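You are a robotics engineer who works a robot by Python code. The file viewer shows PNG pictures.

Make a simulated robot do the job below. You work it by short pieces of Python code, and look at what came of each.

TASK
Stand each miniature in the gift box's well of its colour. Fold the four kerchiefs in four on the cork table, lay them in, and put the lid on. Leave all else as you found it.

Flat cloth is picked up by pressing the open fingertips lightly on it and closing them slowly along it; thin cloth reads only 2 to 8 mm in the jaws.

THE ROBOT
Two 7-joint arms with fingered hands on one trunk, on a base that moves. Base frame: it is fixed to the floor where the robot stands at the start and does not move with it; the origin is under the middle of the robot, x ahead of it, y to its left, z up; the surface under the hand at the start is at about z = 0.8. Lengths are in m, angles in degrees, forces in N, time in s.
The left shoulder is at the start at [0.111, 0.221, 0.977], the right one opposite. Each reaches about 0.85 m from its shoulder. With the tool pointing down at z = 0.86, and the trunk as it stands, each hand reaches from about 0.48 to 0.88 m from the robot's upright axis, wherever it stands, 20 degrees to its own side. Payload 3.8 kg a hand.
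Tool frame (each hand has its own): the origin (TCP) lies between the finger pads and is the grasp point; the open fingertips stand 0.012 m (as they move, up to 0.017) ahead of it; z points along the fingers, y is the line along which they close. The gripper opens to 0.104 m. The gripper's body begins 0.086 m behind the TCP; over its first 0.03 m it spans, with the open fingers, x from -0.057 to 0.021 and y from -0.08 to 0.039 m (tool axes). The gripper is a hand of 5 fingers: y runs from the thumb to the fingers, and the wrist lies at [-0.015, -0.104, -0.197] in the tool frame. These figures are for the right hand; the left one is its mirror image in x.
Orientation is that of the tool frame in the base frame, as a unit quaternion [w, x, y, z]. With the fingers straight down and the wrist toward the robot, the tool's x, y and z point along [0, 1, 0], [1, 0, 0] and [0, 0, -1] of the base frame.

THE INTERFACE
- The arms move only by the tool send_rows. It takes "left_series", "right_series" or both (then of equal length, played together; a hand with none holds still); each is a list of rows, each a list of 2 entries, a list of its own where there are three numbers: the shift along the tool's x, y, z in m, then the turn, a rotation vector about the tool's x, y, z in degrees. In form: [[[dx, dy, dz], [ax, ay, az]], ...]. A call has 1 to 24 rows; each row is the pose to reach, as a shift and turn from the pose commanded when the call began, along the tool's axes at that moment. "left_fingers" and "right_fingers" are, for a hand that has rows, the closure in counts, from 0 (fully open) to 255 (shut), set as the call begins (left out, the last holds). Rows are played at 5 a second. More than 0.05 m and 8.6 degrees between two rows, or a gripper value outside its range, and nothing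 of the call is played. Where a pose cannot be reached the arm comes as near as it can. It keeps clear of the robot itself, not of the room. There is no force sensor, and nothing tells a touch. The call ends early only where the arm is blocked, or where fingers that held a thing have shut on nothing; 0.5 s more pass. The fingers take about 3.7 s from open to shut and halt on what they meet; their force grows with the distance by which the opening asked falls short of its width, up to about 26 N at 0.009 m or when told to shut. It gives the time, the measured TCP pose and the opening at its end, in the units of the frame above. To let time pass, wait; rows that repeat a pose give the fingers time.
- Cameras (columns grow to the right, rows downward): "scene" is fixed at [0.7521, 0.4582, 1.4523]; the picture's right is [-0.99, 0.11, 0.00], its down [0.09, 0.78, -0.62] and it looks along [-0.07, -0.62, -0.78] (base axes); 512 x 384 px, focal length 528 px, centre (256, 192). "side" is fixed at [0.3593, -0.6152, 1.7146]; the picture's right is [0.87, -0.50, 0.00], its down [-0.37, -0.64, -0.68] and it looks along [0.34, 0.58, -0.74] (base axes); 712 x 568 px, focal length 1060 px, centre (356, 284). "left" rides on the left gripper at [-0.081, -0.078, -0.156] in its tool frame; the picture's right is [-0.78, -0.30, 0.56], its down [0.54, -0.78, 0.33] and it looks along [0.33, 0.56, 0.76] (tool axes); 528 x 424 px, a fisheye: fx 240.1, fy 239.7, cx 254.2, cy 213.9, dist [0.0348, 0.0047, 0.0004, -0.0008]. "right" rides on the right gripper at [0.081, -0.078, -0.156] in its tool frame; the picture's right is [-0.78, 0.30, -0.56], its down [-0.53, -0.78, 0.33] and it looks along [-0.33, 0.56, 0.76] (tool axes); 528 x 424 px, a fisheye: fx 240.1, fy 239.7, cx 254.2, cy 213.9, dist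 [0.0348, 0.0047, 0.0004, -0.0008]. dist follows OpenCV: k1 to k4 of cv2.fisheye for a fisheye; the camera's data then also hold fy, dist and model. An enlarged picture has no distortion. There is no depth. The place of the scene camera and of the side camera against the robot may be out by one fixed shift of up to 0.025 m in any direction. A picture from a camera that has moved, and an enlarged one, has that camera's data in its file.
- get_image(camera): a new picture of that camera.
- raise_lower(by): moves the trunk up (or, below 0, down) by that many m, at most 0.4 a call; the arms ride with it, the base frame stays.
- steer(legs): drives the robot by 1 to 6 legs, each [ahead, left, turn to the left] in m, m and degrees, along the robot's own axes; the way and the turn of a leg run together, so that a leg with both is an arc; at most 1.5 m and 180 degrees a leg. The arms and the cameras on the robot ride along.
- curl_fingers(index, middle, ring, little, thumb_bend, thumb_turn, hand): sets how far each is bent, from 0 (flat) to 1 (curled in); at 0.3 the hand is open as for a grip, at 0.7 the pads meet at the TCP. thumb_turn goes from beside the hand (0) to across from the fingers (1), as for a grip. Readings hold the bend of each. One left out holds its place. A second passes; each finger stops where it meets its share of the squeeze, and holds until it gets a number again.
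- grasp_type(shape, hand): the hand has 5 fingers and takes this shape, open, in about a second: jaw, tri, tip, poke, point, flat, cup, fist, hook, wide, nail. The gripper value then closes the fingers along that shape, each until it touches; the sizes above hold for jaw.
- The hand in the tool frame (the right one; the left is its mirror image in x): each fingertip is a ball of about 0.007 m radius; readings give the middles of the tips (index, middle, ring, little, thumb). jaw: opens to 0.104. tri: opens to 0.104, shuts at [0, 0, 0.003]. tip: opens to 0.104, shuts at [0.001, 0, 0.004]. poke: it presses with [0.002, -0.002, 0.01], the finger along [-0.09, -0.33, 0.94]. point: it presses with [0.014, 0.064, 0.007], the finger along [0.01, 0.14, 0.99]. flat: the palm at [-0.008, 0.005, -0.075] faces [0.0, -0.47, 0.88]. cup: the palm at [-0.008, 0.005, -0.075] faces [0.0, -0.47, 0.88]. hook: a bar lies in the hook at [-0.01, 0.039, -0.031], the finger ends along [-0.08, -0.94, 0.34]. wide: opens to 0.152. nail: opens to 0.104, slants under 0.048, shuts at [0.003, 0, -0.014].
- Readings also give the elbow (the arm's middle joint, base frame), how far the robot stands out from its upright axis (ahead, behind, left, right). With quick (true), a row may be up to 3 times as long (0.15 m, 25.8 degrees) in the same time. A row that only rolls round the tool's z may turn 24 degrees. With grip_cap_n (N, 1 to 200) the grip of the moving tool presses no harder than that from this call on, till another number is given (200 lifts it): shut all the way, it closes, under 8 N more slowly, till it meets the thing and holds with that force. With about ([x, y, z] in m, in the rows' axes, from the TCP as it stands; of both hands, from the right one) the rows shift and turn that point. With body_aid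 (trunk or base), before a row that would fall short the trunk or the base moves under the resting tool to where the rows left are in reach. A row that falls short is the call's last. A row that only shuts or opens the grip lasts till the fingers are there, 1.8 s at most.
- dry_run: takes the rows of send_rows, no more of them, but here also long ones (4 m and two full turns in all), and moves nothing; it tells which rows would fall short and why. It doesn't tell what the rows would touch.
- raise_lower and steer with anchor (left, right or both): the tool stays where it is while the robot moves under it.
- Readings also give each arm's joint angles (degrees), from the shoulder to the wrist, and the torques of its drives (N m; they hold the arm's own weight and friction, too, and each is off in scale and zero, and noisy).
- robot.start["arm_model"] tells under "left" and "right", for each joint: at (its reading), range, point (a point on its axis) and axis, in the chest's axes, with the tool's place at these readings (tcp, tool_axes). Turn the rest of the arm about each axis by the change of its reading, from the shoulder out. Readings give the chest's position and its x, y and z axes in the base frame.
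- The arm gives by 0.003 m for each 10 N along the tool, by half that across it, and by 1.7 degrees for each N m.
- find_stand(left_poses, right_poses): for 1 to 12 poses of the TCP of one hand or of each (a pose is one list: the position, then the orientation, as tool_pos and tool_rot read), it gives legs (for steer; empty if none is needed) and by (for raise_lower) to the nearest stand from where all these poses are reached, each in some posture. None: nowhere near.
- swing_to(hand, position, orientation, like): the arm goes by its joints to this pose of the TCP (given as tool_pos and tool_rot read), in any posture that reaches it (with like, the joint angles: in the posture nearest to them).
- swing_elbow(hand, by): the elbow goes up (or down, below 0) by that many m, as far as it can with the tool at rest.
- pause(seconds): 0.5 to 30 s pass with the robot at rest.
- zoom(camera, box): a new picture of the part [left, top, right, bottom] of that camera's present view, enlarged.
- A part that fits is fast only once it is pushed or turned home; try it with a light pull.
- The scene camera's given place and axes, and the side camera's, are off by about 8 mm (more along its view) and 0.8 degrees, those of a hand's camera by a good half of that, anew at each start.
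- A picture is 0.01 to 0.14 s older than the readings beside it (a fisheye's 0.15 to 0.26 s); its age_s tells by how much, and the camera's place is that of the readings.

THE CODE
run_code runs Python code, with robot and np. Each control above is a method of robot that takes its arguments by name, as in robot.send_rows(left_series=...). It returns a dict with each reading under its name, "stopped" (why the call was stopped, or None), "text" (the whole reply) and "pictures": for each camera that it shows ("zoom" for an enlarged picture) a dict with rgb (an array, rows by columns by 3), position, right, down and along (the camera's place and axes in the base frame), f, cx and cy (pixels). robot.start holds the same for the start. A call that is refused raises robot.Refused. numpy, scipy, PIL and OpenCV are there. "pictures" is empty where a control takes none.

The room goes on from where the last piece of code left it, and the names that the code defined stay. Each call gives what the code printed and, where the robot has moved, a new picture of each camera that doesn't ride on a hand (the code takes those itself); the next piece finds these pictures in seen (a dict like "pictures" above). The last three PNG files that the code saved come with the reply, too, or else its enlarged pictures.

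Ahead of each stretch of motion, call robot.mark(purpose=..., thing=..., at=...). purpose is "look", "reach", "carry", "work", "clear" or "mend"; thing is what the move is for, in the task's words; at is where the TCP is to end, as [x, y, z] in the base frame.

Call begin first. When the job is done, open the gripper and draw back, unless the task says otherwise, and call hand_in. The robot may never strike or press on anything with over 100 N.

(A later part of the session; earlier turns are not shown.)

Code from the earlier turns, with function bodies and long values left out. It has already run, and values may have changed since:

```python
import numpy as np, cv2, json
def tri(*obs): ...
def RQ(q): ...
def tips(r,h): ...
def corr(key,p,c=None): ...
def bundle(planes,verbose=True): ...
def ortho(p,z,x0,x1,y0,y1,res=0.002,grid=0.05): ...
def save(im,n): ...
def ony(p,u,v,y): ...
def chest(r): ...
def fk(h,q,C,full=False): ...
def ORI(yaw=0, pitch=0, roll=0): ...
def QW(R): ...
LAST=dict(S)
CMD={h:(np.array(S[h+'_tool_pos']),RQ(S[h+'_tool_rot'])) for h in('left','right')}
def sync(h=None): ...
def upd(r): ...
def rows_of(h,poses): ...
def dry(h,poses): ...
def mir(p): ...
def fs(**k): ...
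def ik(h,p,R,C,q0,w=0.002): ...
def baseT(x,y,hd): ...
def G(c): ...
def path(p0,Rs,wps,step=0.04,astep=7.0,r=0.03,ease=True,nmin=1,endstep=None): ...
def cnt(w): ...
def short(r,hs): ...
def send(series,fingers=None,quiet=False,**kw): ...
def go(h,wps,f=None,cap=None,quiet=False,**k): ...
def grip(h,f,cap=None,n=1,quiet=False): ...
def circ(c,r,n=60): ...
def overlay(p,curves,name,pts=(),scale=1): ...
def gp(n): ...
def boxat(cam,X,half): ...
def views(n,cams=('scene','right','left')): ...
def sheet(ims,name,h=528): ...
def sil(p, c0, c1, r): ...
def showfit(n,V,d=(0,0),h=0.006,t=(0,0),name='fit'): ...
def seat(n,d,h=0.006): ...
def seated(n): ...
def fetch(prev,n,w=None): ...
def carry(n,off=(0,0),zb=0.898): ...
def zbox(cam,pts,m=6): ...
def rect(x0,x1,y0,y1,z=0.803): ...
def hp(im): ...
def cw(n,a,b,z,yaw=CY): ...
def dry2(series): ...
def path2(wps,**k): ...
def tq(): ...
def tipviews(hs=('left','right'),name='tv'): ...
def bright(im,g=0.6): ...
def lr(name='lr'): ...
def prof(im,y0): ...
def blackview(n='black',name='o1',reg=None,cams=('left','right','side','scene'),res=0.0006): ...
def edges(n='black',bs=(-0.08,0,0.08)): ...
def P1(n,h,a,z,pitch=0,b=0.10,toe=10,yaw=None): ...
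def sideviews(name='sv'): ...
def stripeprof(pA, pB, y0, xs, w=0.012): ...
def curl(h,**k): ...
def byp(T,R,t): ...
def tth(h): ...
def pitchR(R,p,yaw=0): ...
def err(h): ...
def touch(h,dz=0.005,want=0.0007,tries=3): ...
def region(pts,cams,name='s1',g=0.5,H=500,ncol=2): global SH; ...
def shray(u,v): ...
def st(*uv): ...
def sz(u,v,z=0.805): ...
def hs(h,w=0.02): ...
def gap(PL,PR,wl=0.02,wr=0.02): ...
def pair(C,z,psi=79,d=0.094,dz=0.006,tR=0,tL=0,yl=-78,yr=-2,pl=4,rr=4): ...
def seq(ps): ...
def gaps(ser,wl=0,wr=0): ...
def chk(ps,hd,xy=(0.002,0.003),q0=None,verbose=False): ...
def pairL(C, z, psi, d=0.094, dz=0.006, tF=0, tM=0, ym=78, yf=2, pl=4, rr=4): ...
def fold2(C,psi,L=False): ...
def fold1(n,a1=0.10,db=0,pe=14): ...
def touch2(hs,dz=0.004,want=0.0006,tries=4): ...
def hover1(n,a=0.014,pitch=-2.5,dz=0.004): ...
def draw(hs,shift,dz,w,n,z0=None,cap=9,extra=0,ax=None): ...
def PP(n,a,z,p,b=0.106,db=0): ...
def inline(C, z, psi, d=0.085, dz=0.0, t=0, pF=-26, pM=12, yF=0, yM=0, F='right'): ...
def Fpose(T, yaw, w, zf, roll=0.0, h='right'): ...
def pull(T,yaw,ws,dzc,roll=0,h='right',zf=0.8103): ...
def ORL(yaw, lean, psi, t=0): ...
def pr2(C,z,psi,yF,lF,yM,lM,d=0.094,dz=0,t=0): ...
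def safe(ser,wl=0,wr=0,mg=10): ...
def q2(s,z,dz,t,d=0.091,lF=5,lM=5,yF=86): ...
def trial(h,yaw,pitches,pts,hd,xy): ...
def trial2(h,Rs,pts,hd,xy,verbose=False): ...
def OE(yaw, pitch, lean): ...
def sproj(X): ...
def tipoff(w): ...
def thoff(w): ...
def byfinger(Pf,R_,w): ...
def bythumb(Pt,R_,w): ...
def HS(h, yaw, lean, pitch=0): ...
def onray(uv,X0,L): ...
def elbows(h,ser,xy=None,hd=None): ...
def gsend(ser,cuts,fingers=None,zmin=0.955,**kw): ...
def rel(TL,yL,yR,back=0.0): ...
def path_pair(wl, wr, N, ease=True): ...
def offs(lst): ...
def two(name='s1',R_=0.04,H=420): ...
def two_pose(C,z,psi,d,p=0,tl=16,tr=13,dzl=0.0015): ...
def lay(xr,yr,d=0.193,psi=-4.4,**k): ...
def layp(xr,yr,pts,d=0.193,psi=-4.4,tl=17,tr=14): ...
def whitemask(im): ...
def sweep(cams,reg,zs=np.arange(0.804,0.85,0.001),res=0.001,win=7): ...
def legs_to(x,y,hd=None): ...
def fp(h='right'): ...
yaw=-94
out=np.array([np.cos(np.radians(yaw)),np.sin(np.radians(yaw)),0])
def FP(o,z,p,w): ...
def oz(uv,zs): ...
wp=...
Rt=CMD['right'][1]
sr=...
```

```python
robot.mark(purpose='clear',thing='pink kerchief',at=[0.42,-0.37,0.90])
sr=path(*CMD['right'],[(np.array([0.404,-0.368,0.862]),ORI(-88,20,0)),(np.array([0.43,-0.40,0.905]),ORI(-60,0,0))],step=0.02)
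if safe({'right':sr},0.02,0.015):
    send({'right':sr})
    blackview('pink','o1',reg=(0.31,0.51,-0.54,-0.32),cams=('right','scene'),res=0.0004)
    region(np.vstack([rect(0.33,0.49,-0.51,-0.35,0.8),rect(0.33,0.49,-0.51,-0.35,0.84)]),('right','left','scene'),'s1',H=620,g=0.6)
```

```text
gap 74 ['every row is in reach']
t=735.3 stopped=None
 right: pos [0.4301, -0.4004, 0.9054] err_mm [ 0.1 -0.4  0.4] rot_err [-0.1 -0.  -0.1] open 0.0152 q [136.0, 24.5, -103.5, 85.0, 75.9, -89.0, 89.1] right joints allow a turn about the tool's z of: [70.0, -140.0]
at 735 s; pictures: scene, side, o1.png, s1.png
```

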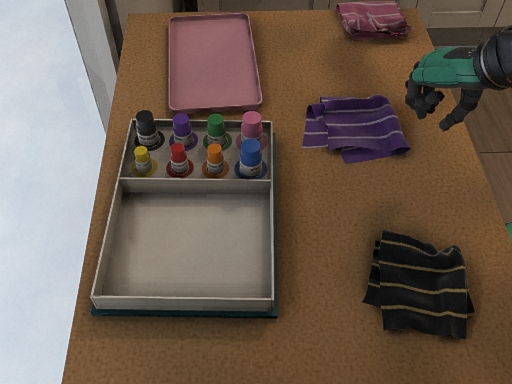

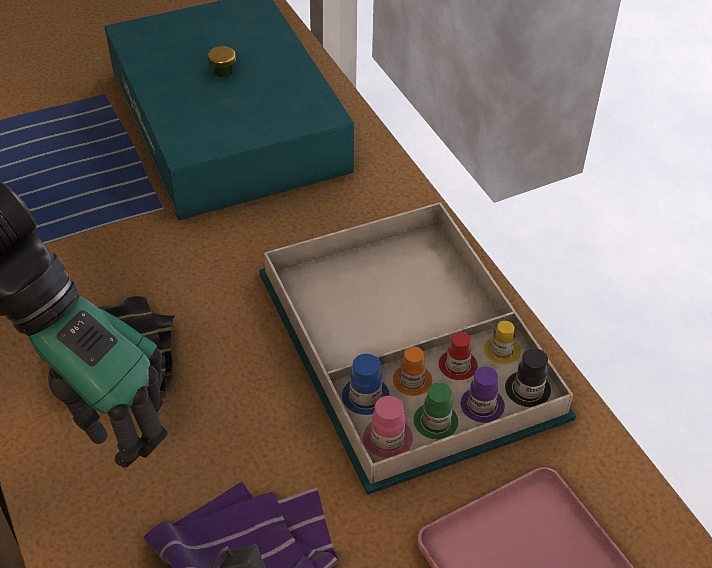

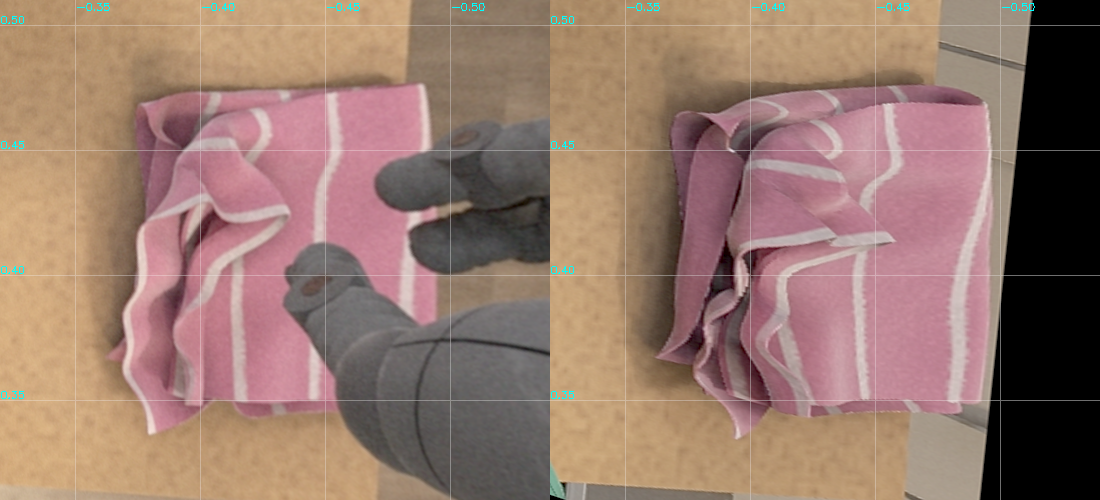

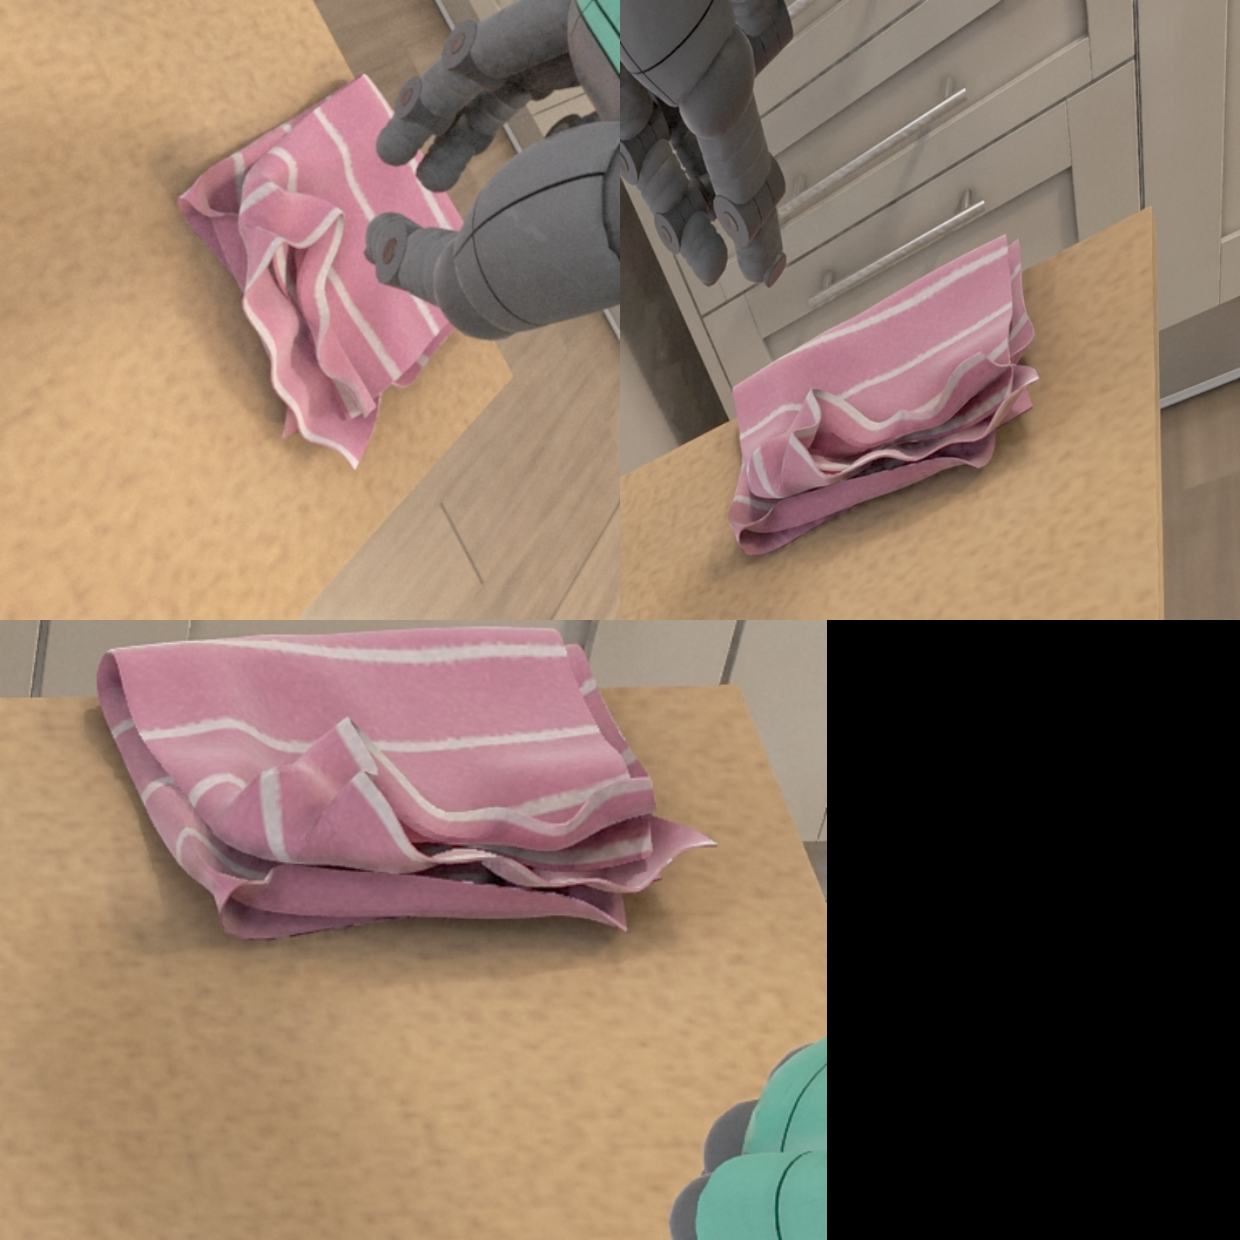

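```python
print('ear tip',st((343,213),(818,392),(347,720)),'ear2',st((277,240),(798,430),(360,775)))
print('ear base s7',st((245,205),(760,495),(280,858)),'D',st((360,417),(1005,368),(652,780)),'C',st((356,468),(1038,378),(716,845)),'B',st((285,438),(985,465),(626,931)))
print('M',st((364,75),(735,387),(107,650)),'s6 mid',st((375,232),(850,392),(380,745)))
print('edge mid',st((320,330),(905,420),(500,812)))
```

```text
ear tip (array([ 0.4276, -0.4218,  0.8274]), [np.float64(1.5), np.float64(2.7), np.float64(1.5)]) ear2 (array([ 0.4337, -0.3887,  0.8354]), [np.float64(1.2), np.float64(0.3), np.float64(1.1)])
ear base s7 (array([ 0.4531, -0.3885,  0.8172]), [np.float64(4.2), np.float64(4.6), np.float64(4.7)]) D (array([ 0.3585, -0.385 ,  0.8256]), [np.float64(0.4), np.float64(4.4), np.float64(4.7)]) C (array([ 0.3457, -0.3732,  0.8204]), [np.float64(2.3), np.float64(2.7), np.float64(1.0)]) B (array([ 0.3674, -0.3621,  0.8045]), [np.float64(1.5), np.float64(1.9), np.float64(0.5)])
M (array([ 0.4752, -0.4783,  0.8153]), [np.float64(1.7), np.float64(2.2), np.float64(1.3)]) s6 mid (array([ 0.4141, -0.4341,  0.8141]), [np.float64(6.5), np.float64(6.6), np.float64(2.2)])
edge mid (array([ 0.3942, -0.3909,  0.8188]), [np.float64(1.3), np.float64(2.8), np.float64(1.7)])
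at 735 s; pictures: none, as the robot has not moved
```

```python
Rs=ORI(-98,-25,0);w=0.04
pts=[(0.418,-0.447,0.845),(0.418,-0.444,0.8255),(0.438,-0.415,0.8255),(0.462,-0.378,0.829)]
s1=path(*CMD['right'],[byfinger(pts[0],Rs,w),byfinger(pts[1],Rs,w)],step=0.018,r=0.01)
s2=path(*s1[-1],[byfinger(p,Rs,w) for p in pts[2:]],step=0.012)
robot.mark(purpose='work',thing='pink kerchief',at=s2[-1][0].round(3).tolist())
if safe({'right':s1+s2},0.02,w):
    send({'right':s1+s2},{'right':cnt(w)})
    region(np.vstack([rect(0.33,0.5,-0.51,-0.34,0.8),rect(0.33,0.5,-0.51,-0.34,0.84)]),('right','left','scene'),'s1',H=620,g=0.6)
```

```text
gap 191 ['every row is in reach']
t=739.1 stopped=None
 right: pos [0.4647, -0.3557, 0.8447] err_mm [-0.5 -0.3  0.7] rot_err [-0.2  0.2  0.1] open 0.0406 q [124.8, 9.3, -98.9, 54.3, 93.8, -97.6, 112.0] right joints allow a turn about the tool's z of: [20.0, -170.0]
at 739 s; pictures: scene, side, s1.png
```

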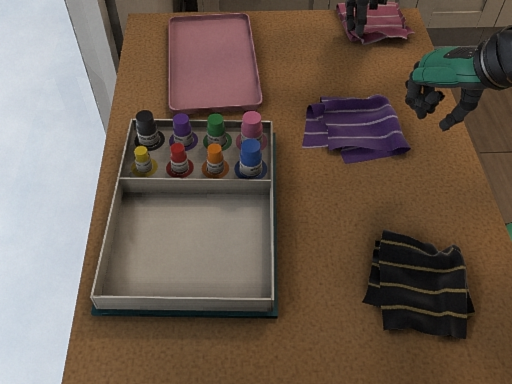

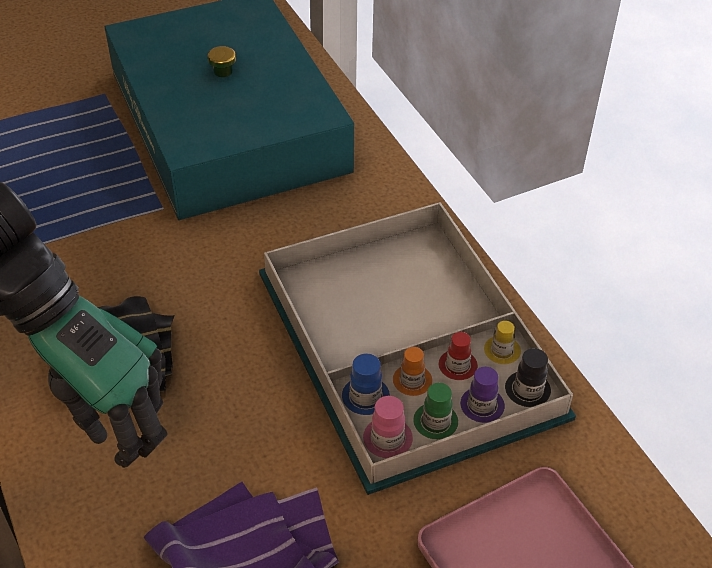

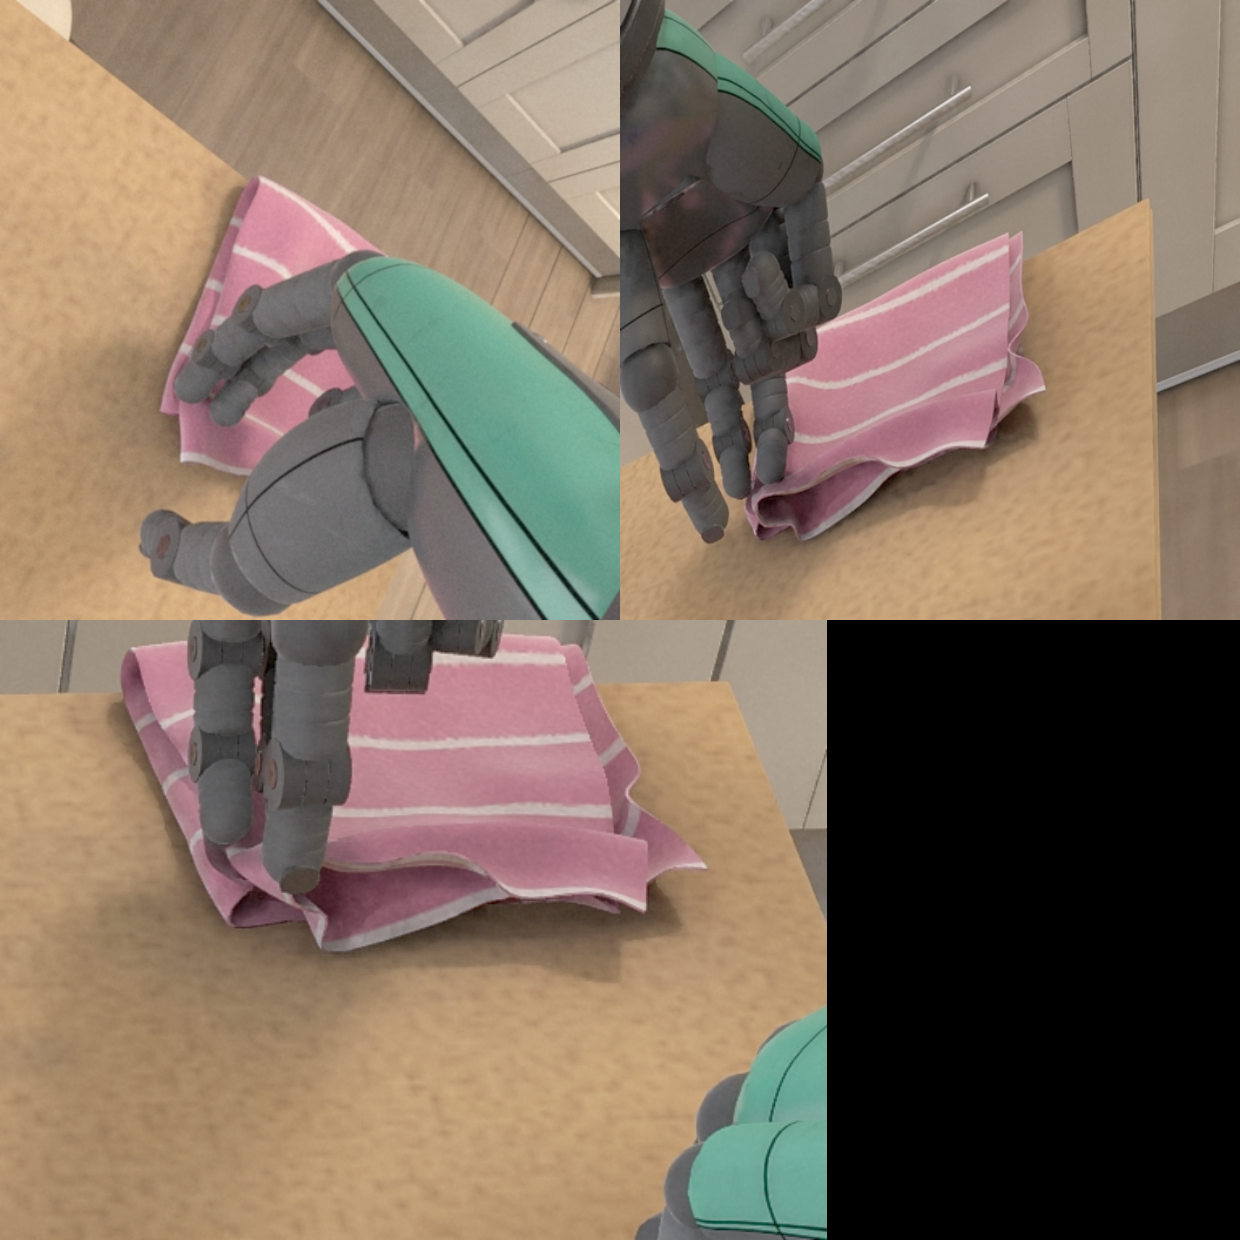

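```python
robot.mark(purpose='clear',thing='pink kerchief',at=[0.49,-0.30,0.90])
sr=path(*CMD['right'],[(CMD['right'][0]+[0.002,0.004,0.035],ORI(-94,-22,0)),(np.array([0.49,-0.31,0.905]),ORI(-40,-3,0))],step=0.03)
if safe({'right':sr},0.02,0.04):
    send({'right':sr})
    blackview('pink','o2',reg=(0.31,0.51,-0.54,-0.32),cams=('right','scene'),res=0.0005)
    blackview('purple','o1',reg=(0.41,0.64,-0.24,-0.03),cams=('left','right','side','scene'),res=0.0004)
    region(np.vstack([rect(0.43,0.62,-0.22,-0.05,0.8),rect(0.43,0.62,-0.22,-0.05,0.83)]),('left','right','side','scene'),'s1',H=600,g=0.5)
```

```text
gap 108 ['every row is in reach']
t=741.8 stopped=None
 right: pos [0.4894, -0.31, 0.9051] err_mm [-0.6  0.   0.1] rot_err [ 0.2  0.2 -0.2] open 0.0406 q [132.8, 11.4, -99.7, 72.1, 80.2, -80.9, 72.3] right joints allow a turn about the tool's z of: [50.0, -100.0]
at 742 s; pictures: scene, side, o2.png, o1.png, s1.png
```

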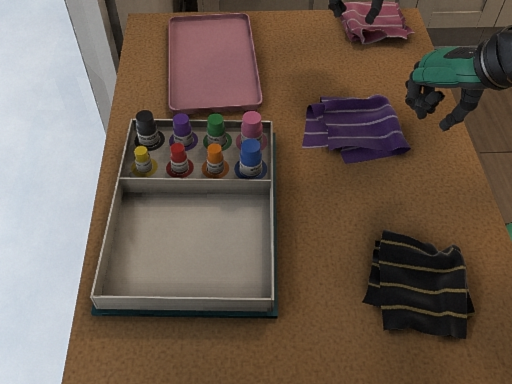

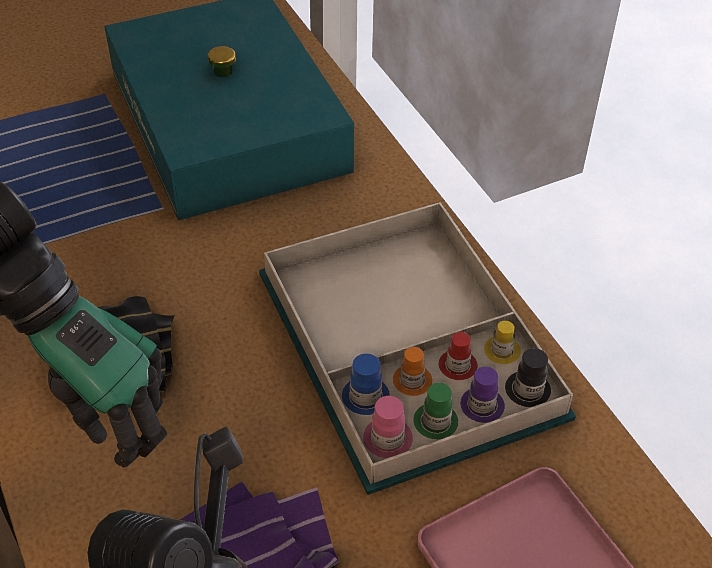

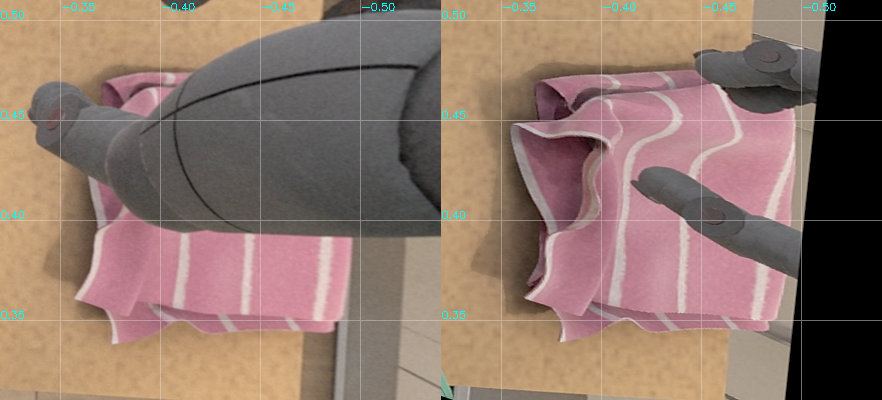

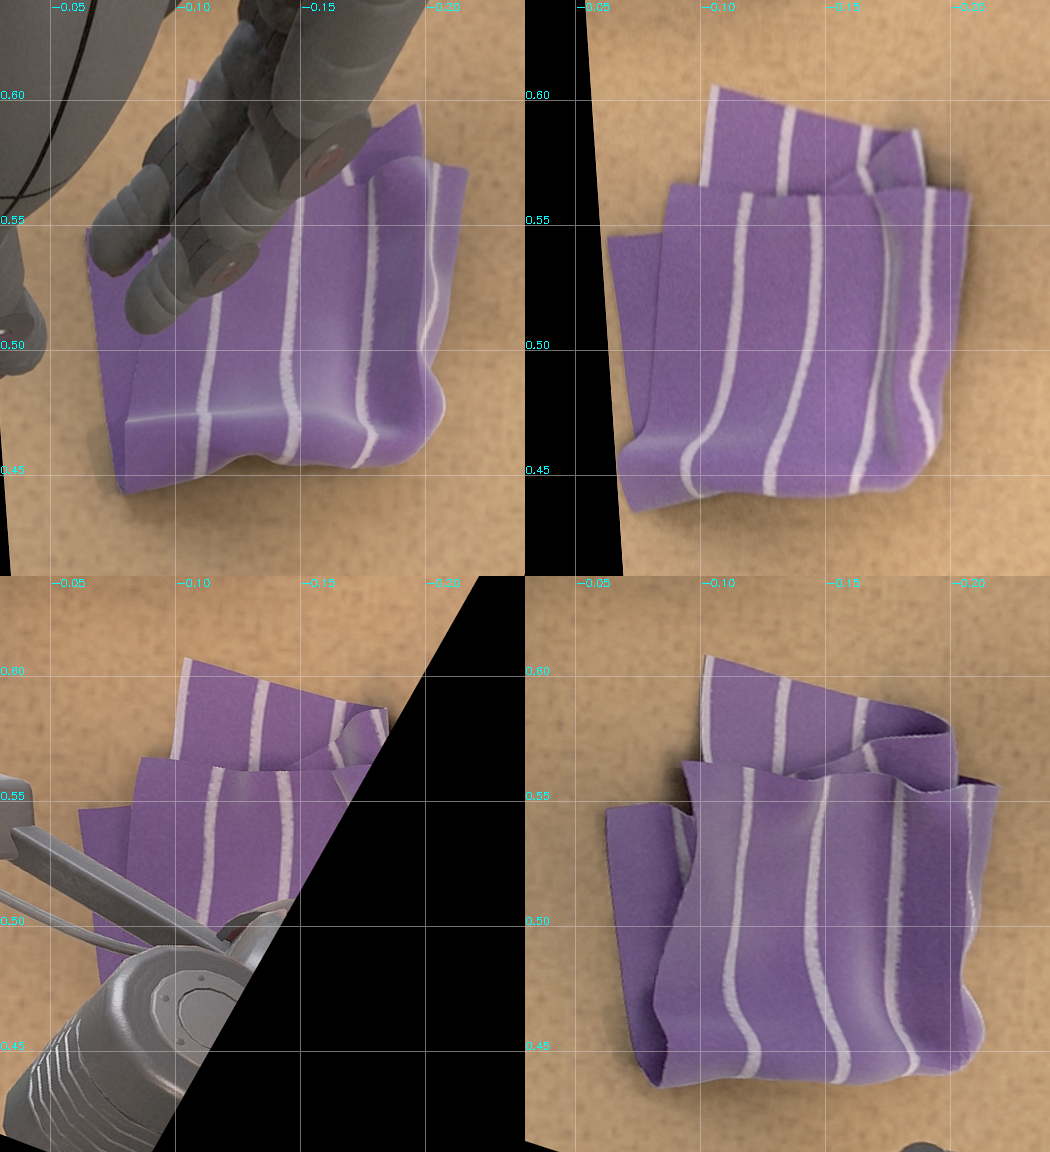

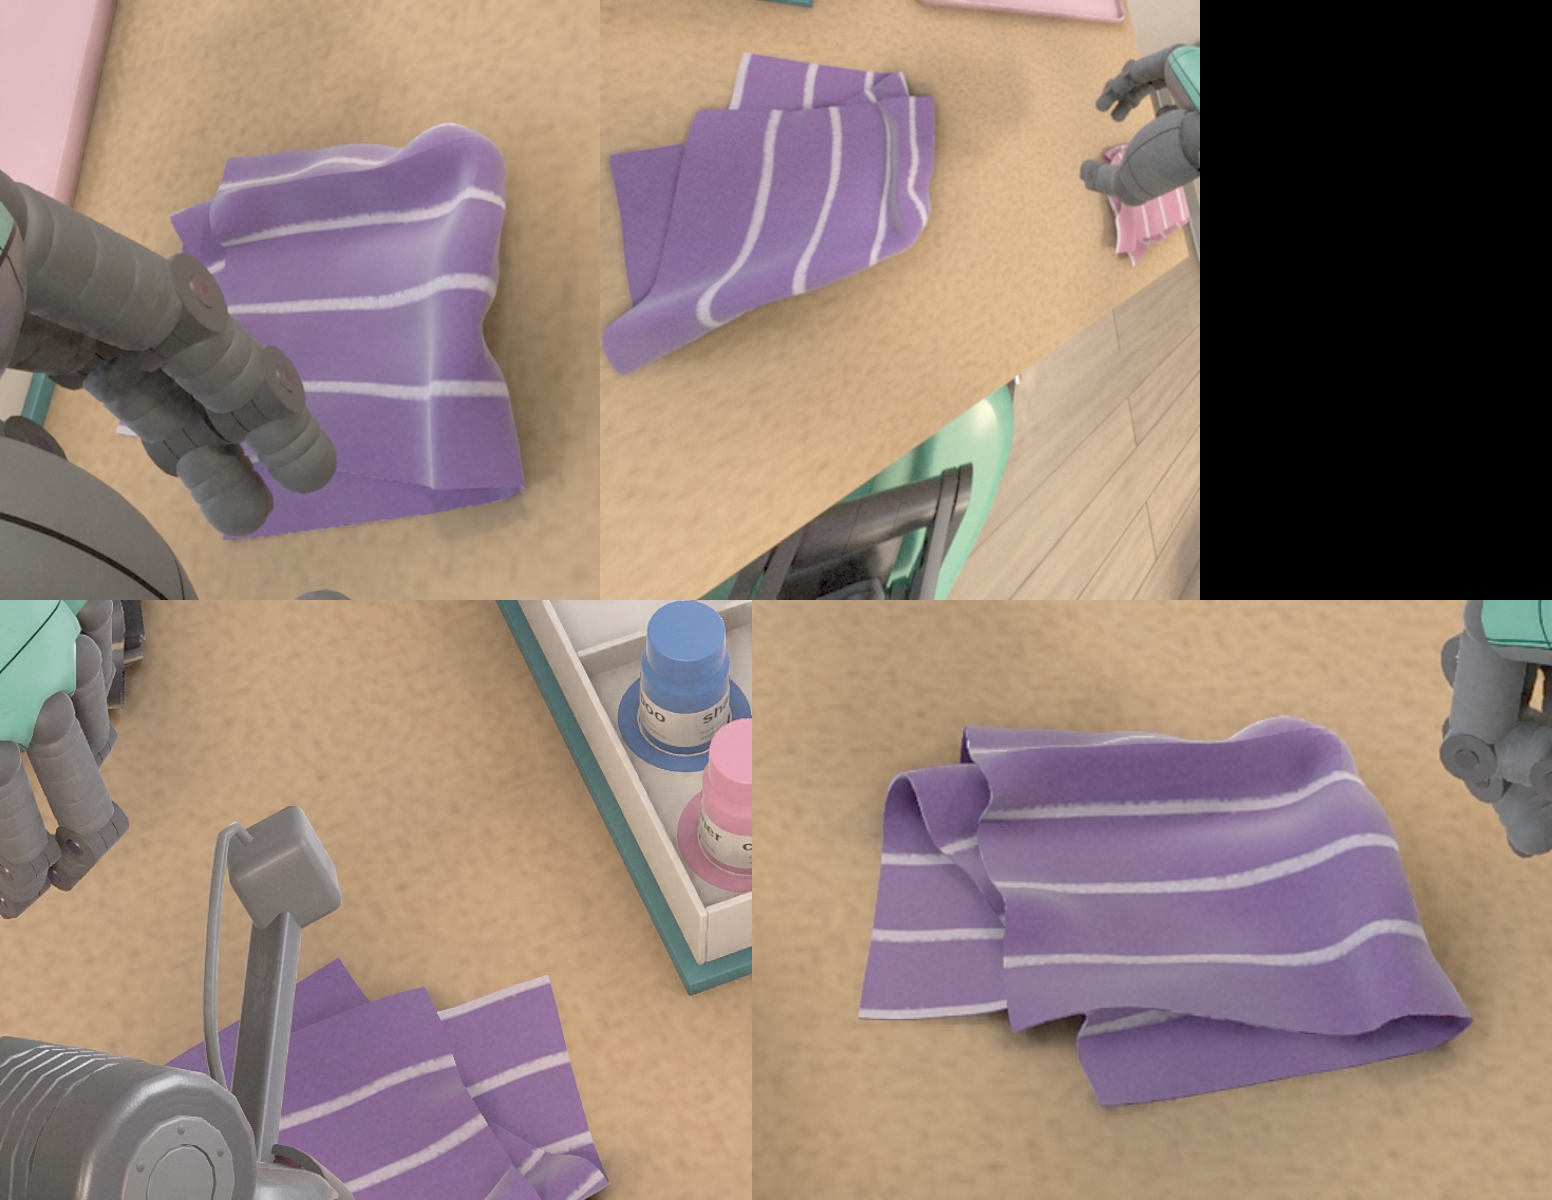

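```python
yaw=-94;w0=0.054;Te=np.array([0.413,-0.476,0])
sr=path(*CMD['right'],[(np.array([0.44,-0.44,0.89]),ORI(-75,-22,0)),FP(0.04,0.83,-35,w0),FP(0.043,0.795,-38,w0)],step=0.03)
print(len(sr),min(round((p[0]+p[1].apply(thoff(w0)))[2],3) for p in sr))
robot.mark(purpose='reach',thing='pink kerchief',at=[0.413,-0.47,0.82])
if safe({'right':sr},0.02,w0):
    send({'right':sr},{'right':cnt(w0)})
    region(np.vstack([rect(0.33,0.5,-0.52,-0.45,0.78),rect(0.33,0.5,-0.52,-0.45,0.83)]),('right','left','scene'),'s1',H=700,g=0.6)
    print(np.round(tips(LAST,'right')[[0,1,4]],4).tolist())
```

```text
12 0.839
gap 124 ['every row is in reach']
t=744.6 stopped=None
 right: pos [0.4113, -0.4948, 0.8194] err_mm [-0.4 -0.2  0.3] rot_err [-0.2 -0.1 -0.2] open 0.0526 q [119.6, 27.6, -96.7, 51.4, 98.5, -92.8, 88.4] right joints allow a turn about the tool's z of: [20.0, -130.0]
[[0.4181, -0.5201, 0.7952], [0.4015, -0.5192, 0.7965], [0.4135, -0.4656, 0.8389]]
at 745 s; pictures: scene, side, s1.png
```

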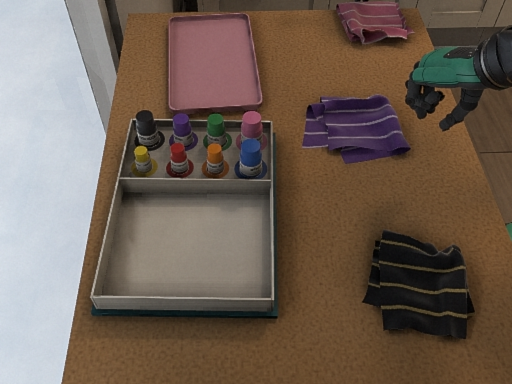

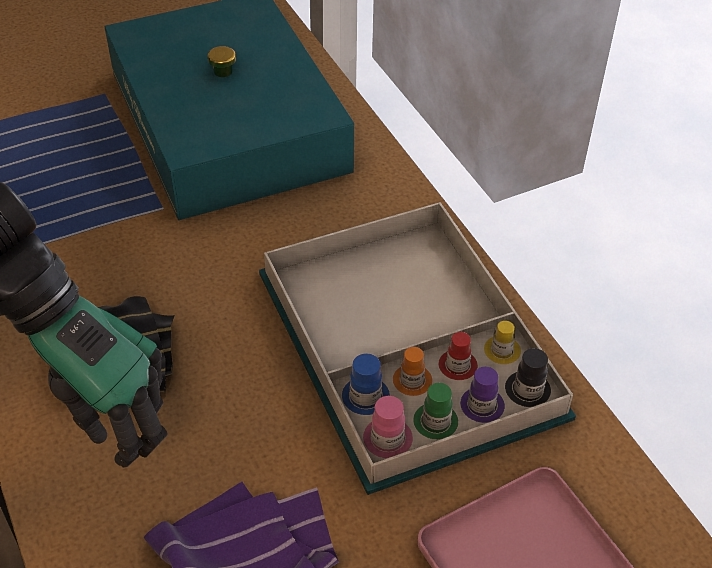

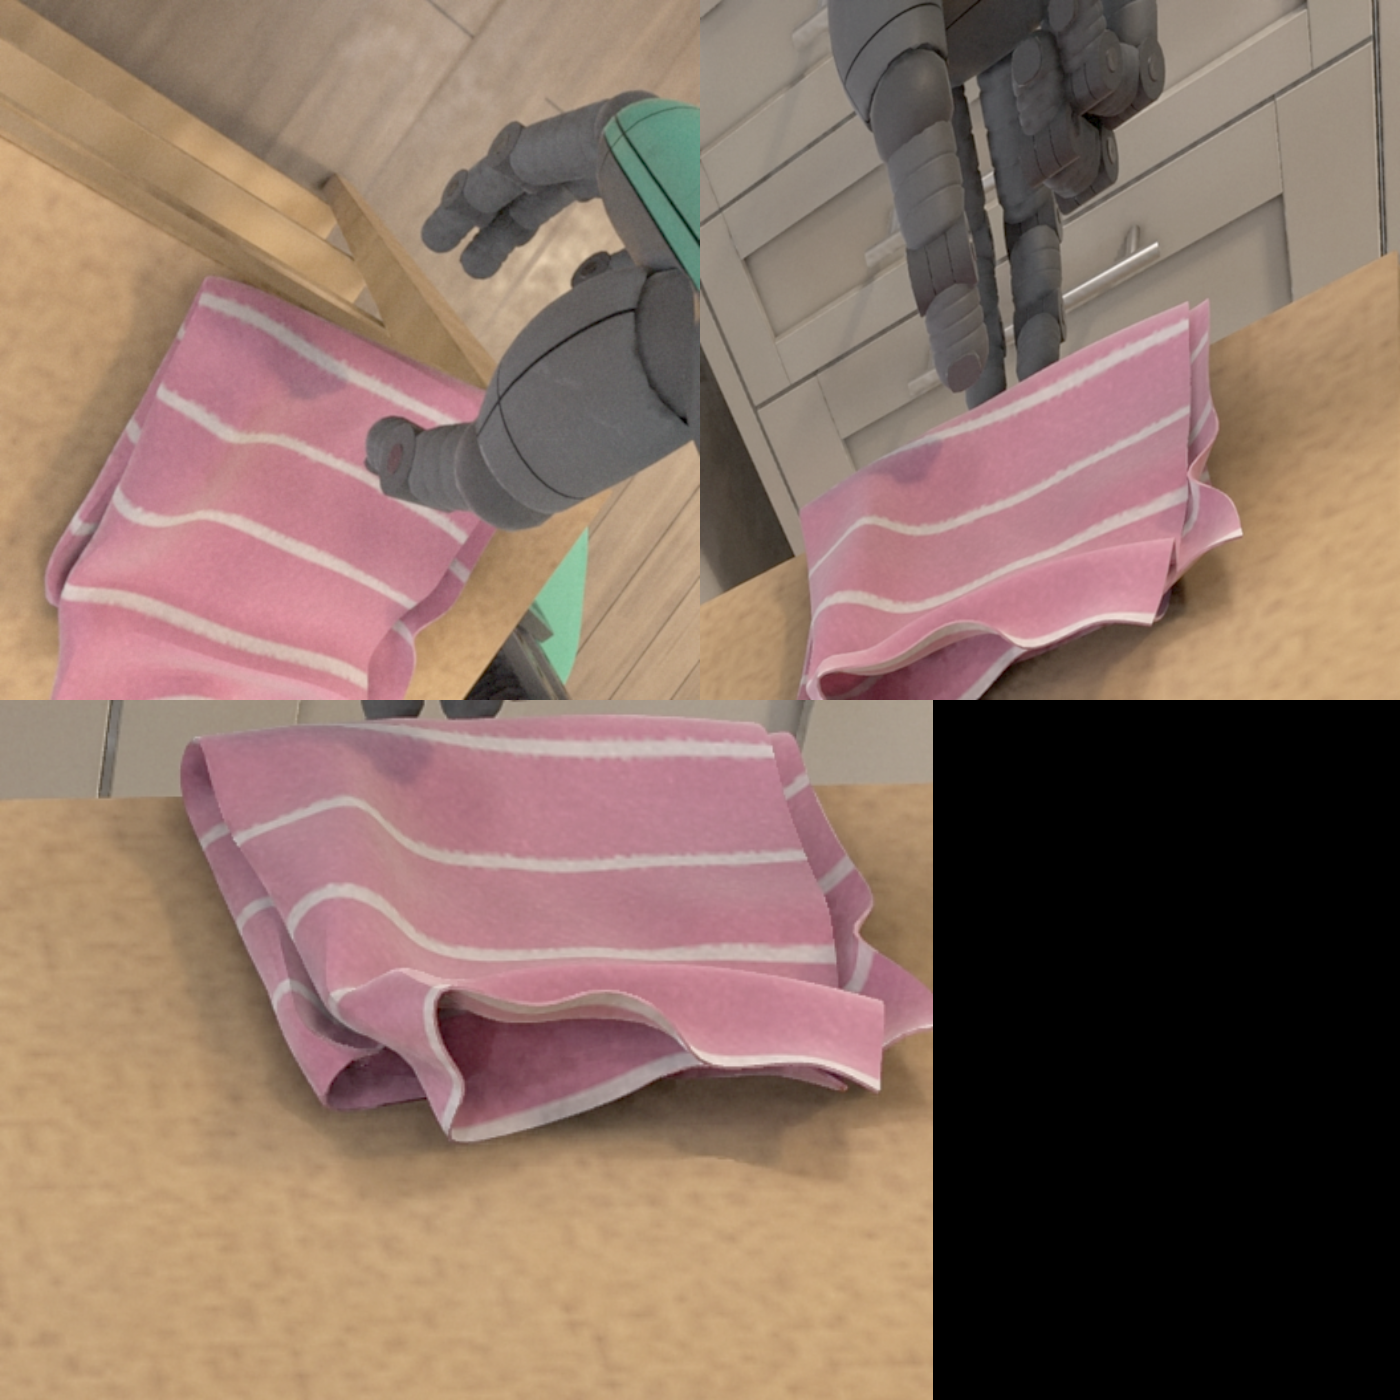

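```python
def o_(p): return round(float((np.array(p)-Te)@out)*1000,1)
for uv in ((0,135),(150,218),(300,303)): p=sz(*uv,0.804);print('table',p,o_(p))
for nm,a in (('M',((208,277),(801,508),(198,738))),('F outer',((1188,303),(768,727))),('F inner',((1209,299),(795,735))),('s5 M',((200,298),(800,512),(203,741))),('s6 far',((160,388),(810,575),(237,840))),('s6 near',((463,541),(1190,410),(806,856)))):
    p=st(*a);print(nm,p,o_(p[0]))
for uv in ((260,290),(340,322),(420,360),(478,385)): print(uv,[(z,round(sz(*uv,z)[0],3),o_(sz(*uv,z))) for z in (0.806,0.81,0.814)])
print('scene table',sz(0,800,0.804),sz(930,783,0.804),o_(sz(0,800,0.804)),o_(sz(930,783,0.804)))
print('left table',o_(sz(705,600,0.804)),o_(sz(1390,255,0.804)))
```

```text
table [ 0.5367 -0.4869  0.804 ] 2.2
table [ 0.4959 -0.4851  0.804 ] 3.3
table [ 0.4472 -0.4826  0.804 ] 4.2
M (array([ 0.4751, -0.4793,  0.8144]), [np.float64(1.2), np.float64(2.4), np.float64(2.3)]) -1.0
F outer (array([ 0.3561, -0.4684,  0.8149]), [np.float64(1.1), np.float64(1.1)]) -3.6
F inner (array([ 0.3509, -0.4662,  0.8142]), [np.float64(1.1), np.float64(1.1)]) -5.4
s5 M (array([ 0.4747, -0.4741,  0.8166]), [np.float64(1.0), np.float64(2.2), np.float64(1.6)]) -6.2
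s6 far (array([ 0.4717, -0.445 ,  0.8128]), [np.float64(1.2), np.float64(1.3), np.float64(0.4)]) -35.0
s6 near (array([ 0.3564, -0.4336,  0.8086]), [np.float64(1.7), np.float64(2.1), np.float64(0.4)]) -38.3
(260, 290) [(0.806, np.float64(0.46), 2.0), (0.81, np.float64(0.46), 3.1), (0.814, np.float64(0.461), 4.2)]
(340, 322) [(0.806, np.float64(0.434), 5.9), (0.81, np.float64(0.435), 6.9), (0.814, np.float64(0.436), 8.1)]
(420, 360) [(0.806, np.float64(0.404), 8.6), (0.81, np.float64(0.406), 9.6), (0.814, np.float64(0.408), 10.5)]
(478, 385) [(0.806, np.float64(0.381), 11.4), (0.81, np.float64(0.384), 12.3), (0.814, np.float64(0.386), 13.3)]
scene table [ 0.5134 -0.4777  0.804 ] [ 0.3205 -0.4635  0.804 ] -5.3 -6.0
left table -6.2 -11.9
at 745 s; pictures: none, as the robot has not moved
```

```python
w1=0.03
sr=path(*CMD['right'],[FP(0.012,0.794,-40,0.04),FP(0.0095,0.803,-40,w1)],step=0.008,nmin=5)
send({'right':sr},{'right':cnt(w1)},quiet=True)
print(np.round(err('right')*1000,1),np.round(tips(LAST,'right')[[0,1,4]],4).tolist())
N=6
sr=[FP(0.0095-0.001*t,0.803+0.003*t,-40,w1+(0.004-w1)*t) for t in np.linspace(0,1,N+1)[1:]];sr+=[sr[-1]]
r=send({'right':sr},{'right':255},quiet=True,grip_cap_n=8)
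print(r['stopped'],LAST['right_opening'],np.round(err('right')*1000,1),np.round(tips(LAST,'right')[[0,1,4]],4).tolist())
region(np.vstack([rect(0.35,0.48,-0.5,-0.45,0.79),rect(0.35,0.48,-0.5,-0.45,0.83)]),('right','left'),'s1',H=700,g=0.6)
```

```text
[-0.5  0.4  0.5] [[0.4204, -0.4866, 0.8035], [0.4024, -0.4848, 0.8032], [0.4142, -0.4533, 0.8321]]
None 0.0 [-0.3  0.6  0.9] [[0.4204, -0.4848, 0.8057], [0.4033, -0.4882, 0.8033], [0.4124, -0.4737, 0.8157]]
at 748 s; pictures: scene, side, s1.png
```

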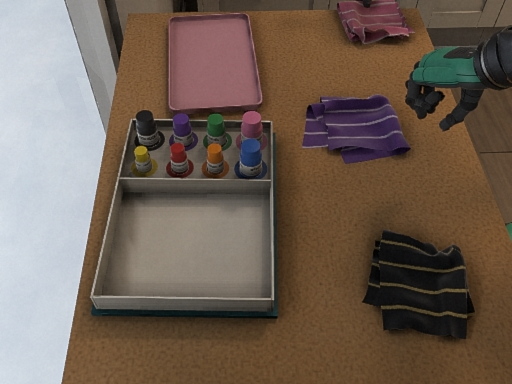

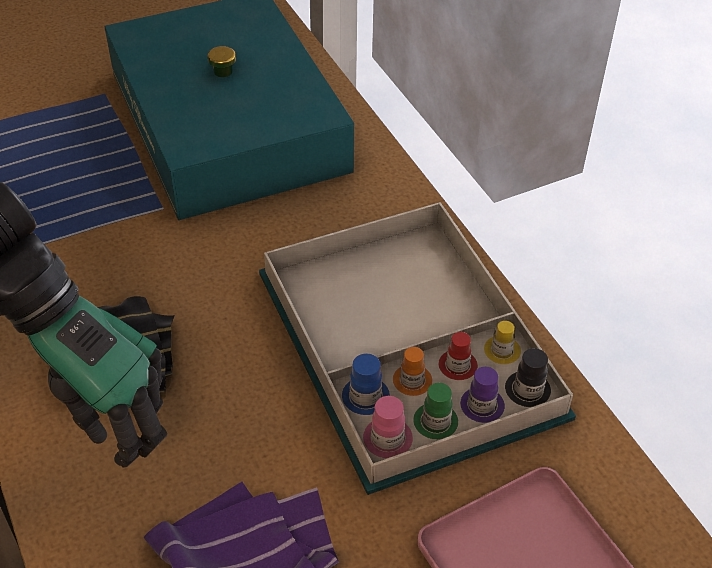

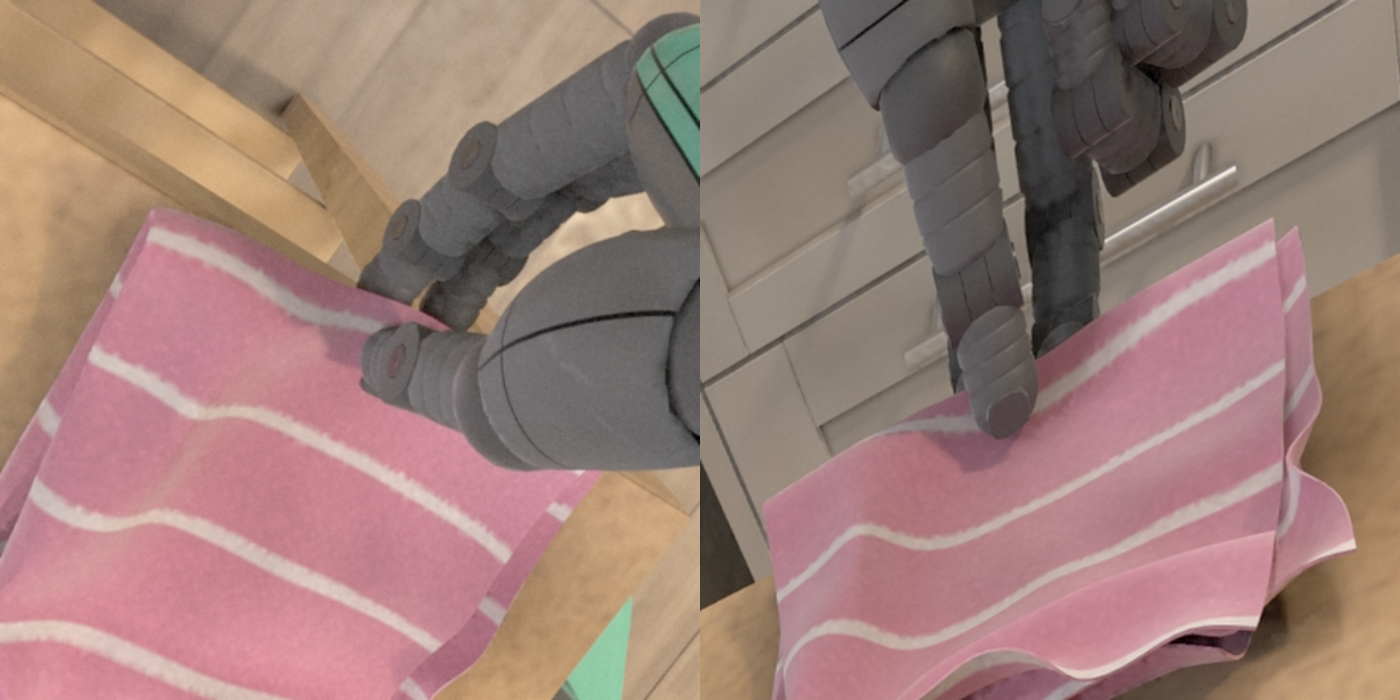

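```python
robot.mark(purpose='work',thing='pink kerchief',at=(CMD['right'][0]+out*0.023).round(3).tolist())
p0,R_=CMD['right']
r=send({'right':[(p0+out*0.023*k/4+[0,0,0.002*min(k,1)],R_) for k in range(1,5)]},quiet=True)
print(r['stopped'],LAST['right_opening'],np.round(tips(LAST,'right')[[0,1,4]],4).tolist())
region(np.vstack([rect(0.35,0.48,-0.52,-0.45,0.79),rect(0.35,0.48,-0.52,-0.45,0.83)]),('right','left'),'s1',H=700,g=0.6)
```

```text
None 0.0 [[0.4203, -0.5062, 0.8081], [0.4021, -0.5086, 0.8066], [0.4104, -0.4976, 0.8169]]
at 749 s; pictures: scene, side, s1.png
```

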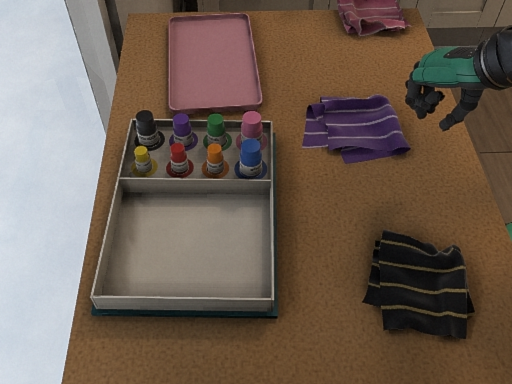

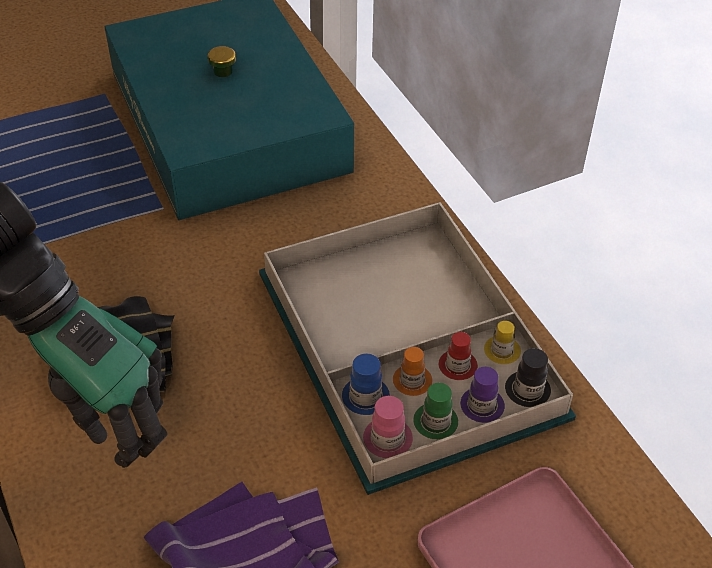

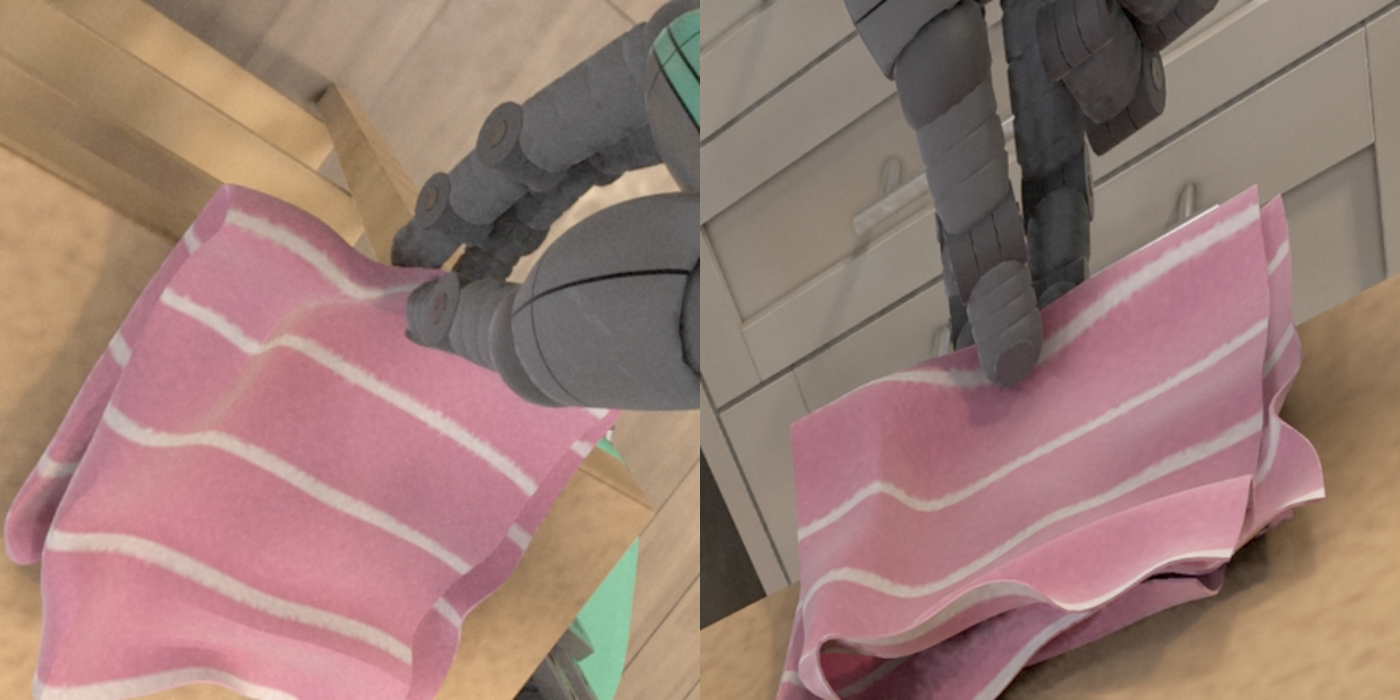

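```python
w0=0.056
sr=[FP(0.033,0.804,-40,0.008),FP(0.036,0.798,-40,0.018),FP(0.038,0.789,-41,0.028),FP(0.037,0.78,-42,0.04),FP(0.03,0.774,-43,0.05),FP(0.02,0.773,-43,w0),FP(0.011,0.774,-43,w0),FP(0.009,0.783,-42,w0),FP(0.009,0.793,-41,w0),FP(0.009,0.802,-40,w0),FP(0.008,0.809,-40,w0)]
print([round((p[0]+p[1].apply(thoff(w_)))[2],3) for p,w_ in zip(sr,[0.008,0.018,0.028,0.04,0.05]+[w0]*6)])
robot.mark(purpose='reach',thing='pink kerchief',at=sr[-1][0].round(3).tolist())
if safe({'right':sr},0.02,w0):
    r=send({'right':sr},{'right':cnt(w0)},quiet=True)
    print(np.round(err('right')*1000,1),np.round(tips(LAST,'right')[[0,1,4]],4).tolist())
    region(np.vstack([rect(0.35,0.48,-0.52,-0.45,0.79),rect(0.35,0.48,-0.52,-0.45,0.84)]),('right','left'),'s1',H=700,g=0.6)
```

```text
[np.float64(0.82), np.float64(0.82), np.float64(0.818), np.float64(0.818), np.float64(0.819), np.float64(0.823), np.float64(0.824), np.float64(0.832), np.float64(0.841), np.float64(0.849), np.float64(0.856)]
gap 335 ['every row is in reach']
[-0.7 -0.   0.8] [[0.4202, -0.4843, 0.8098], [0.4026, -0.4827, 0.8099], [0.4157, -0.4307, 0.8563]]
at 752 s; pictures: scene, side, s1.png
```

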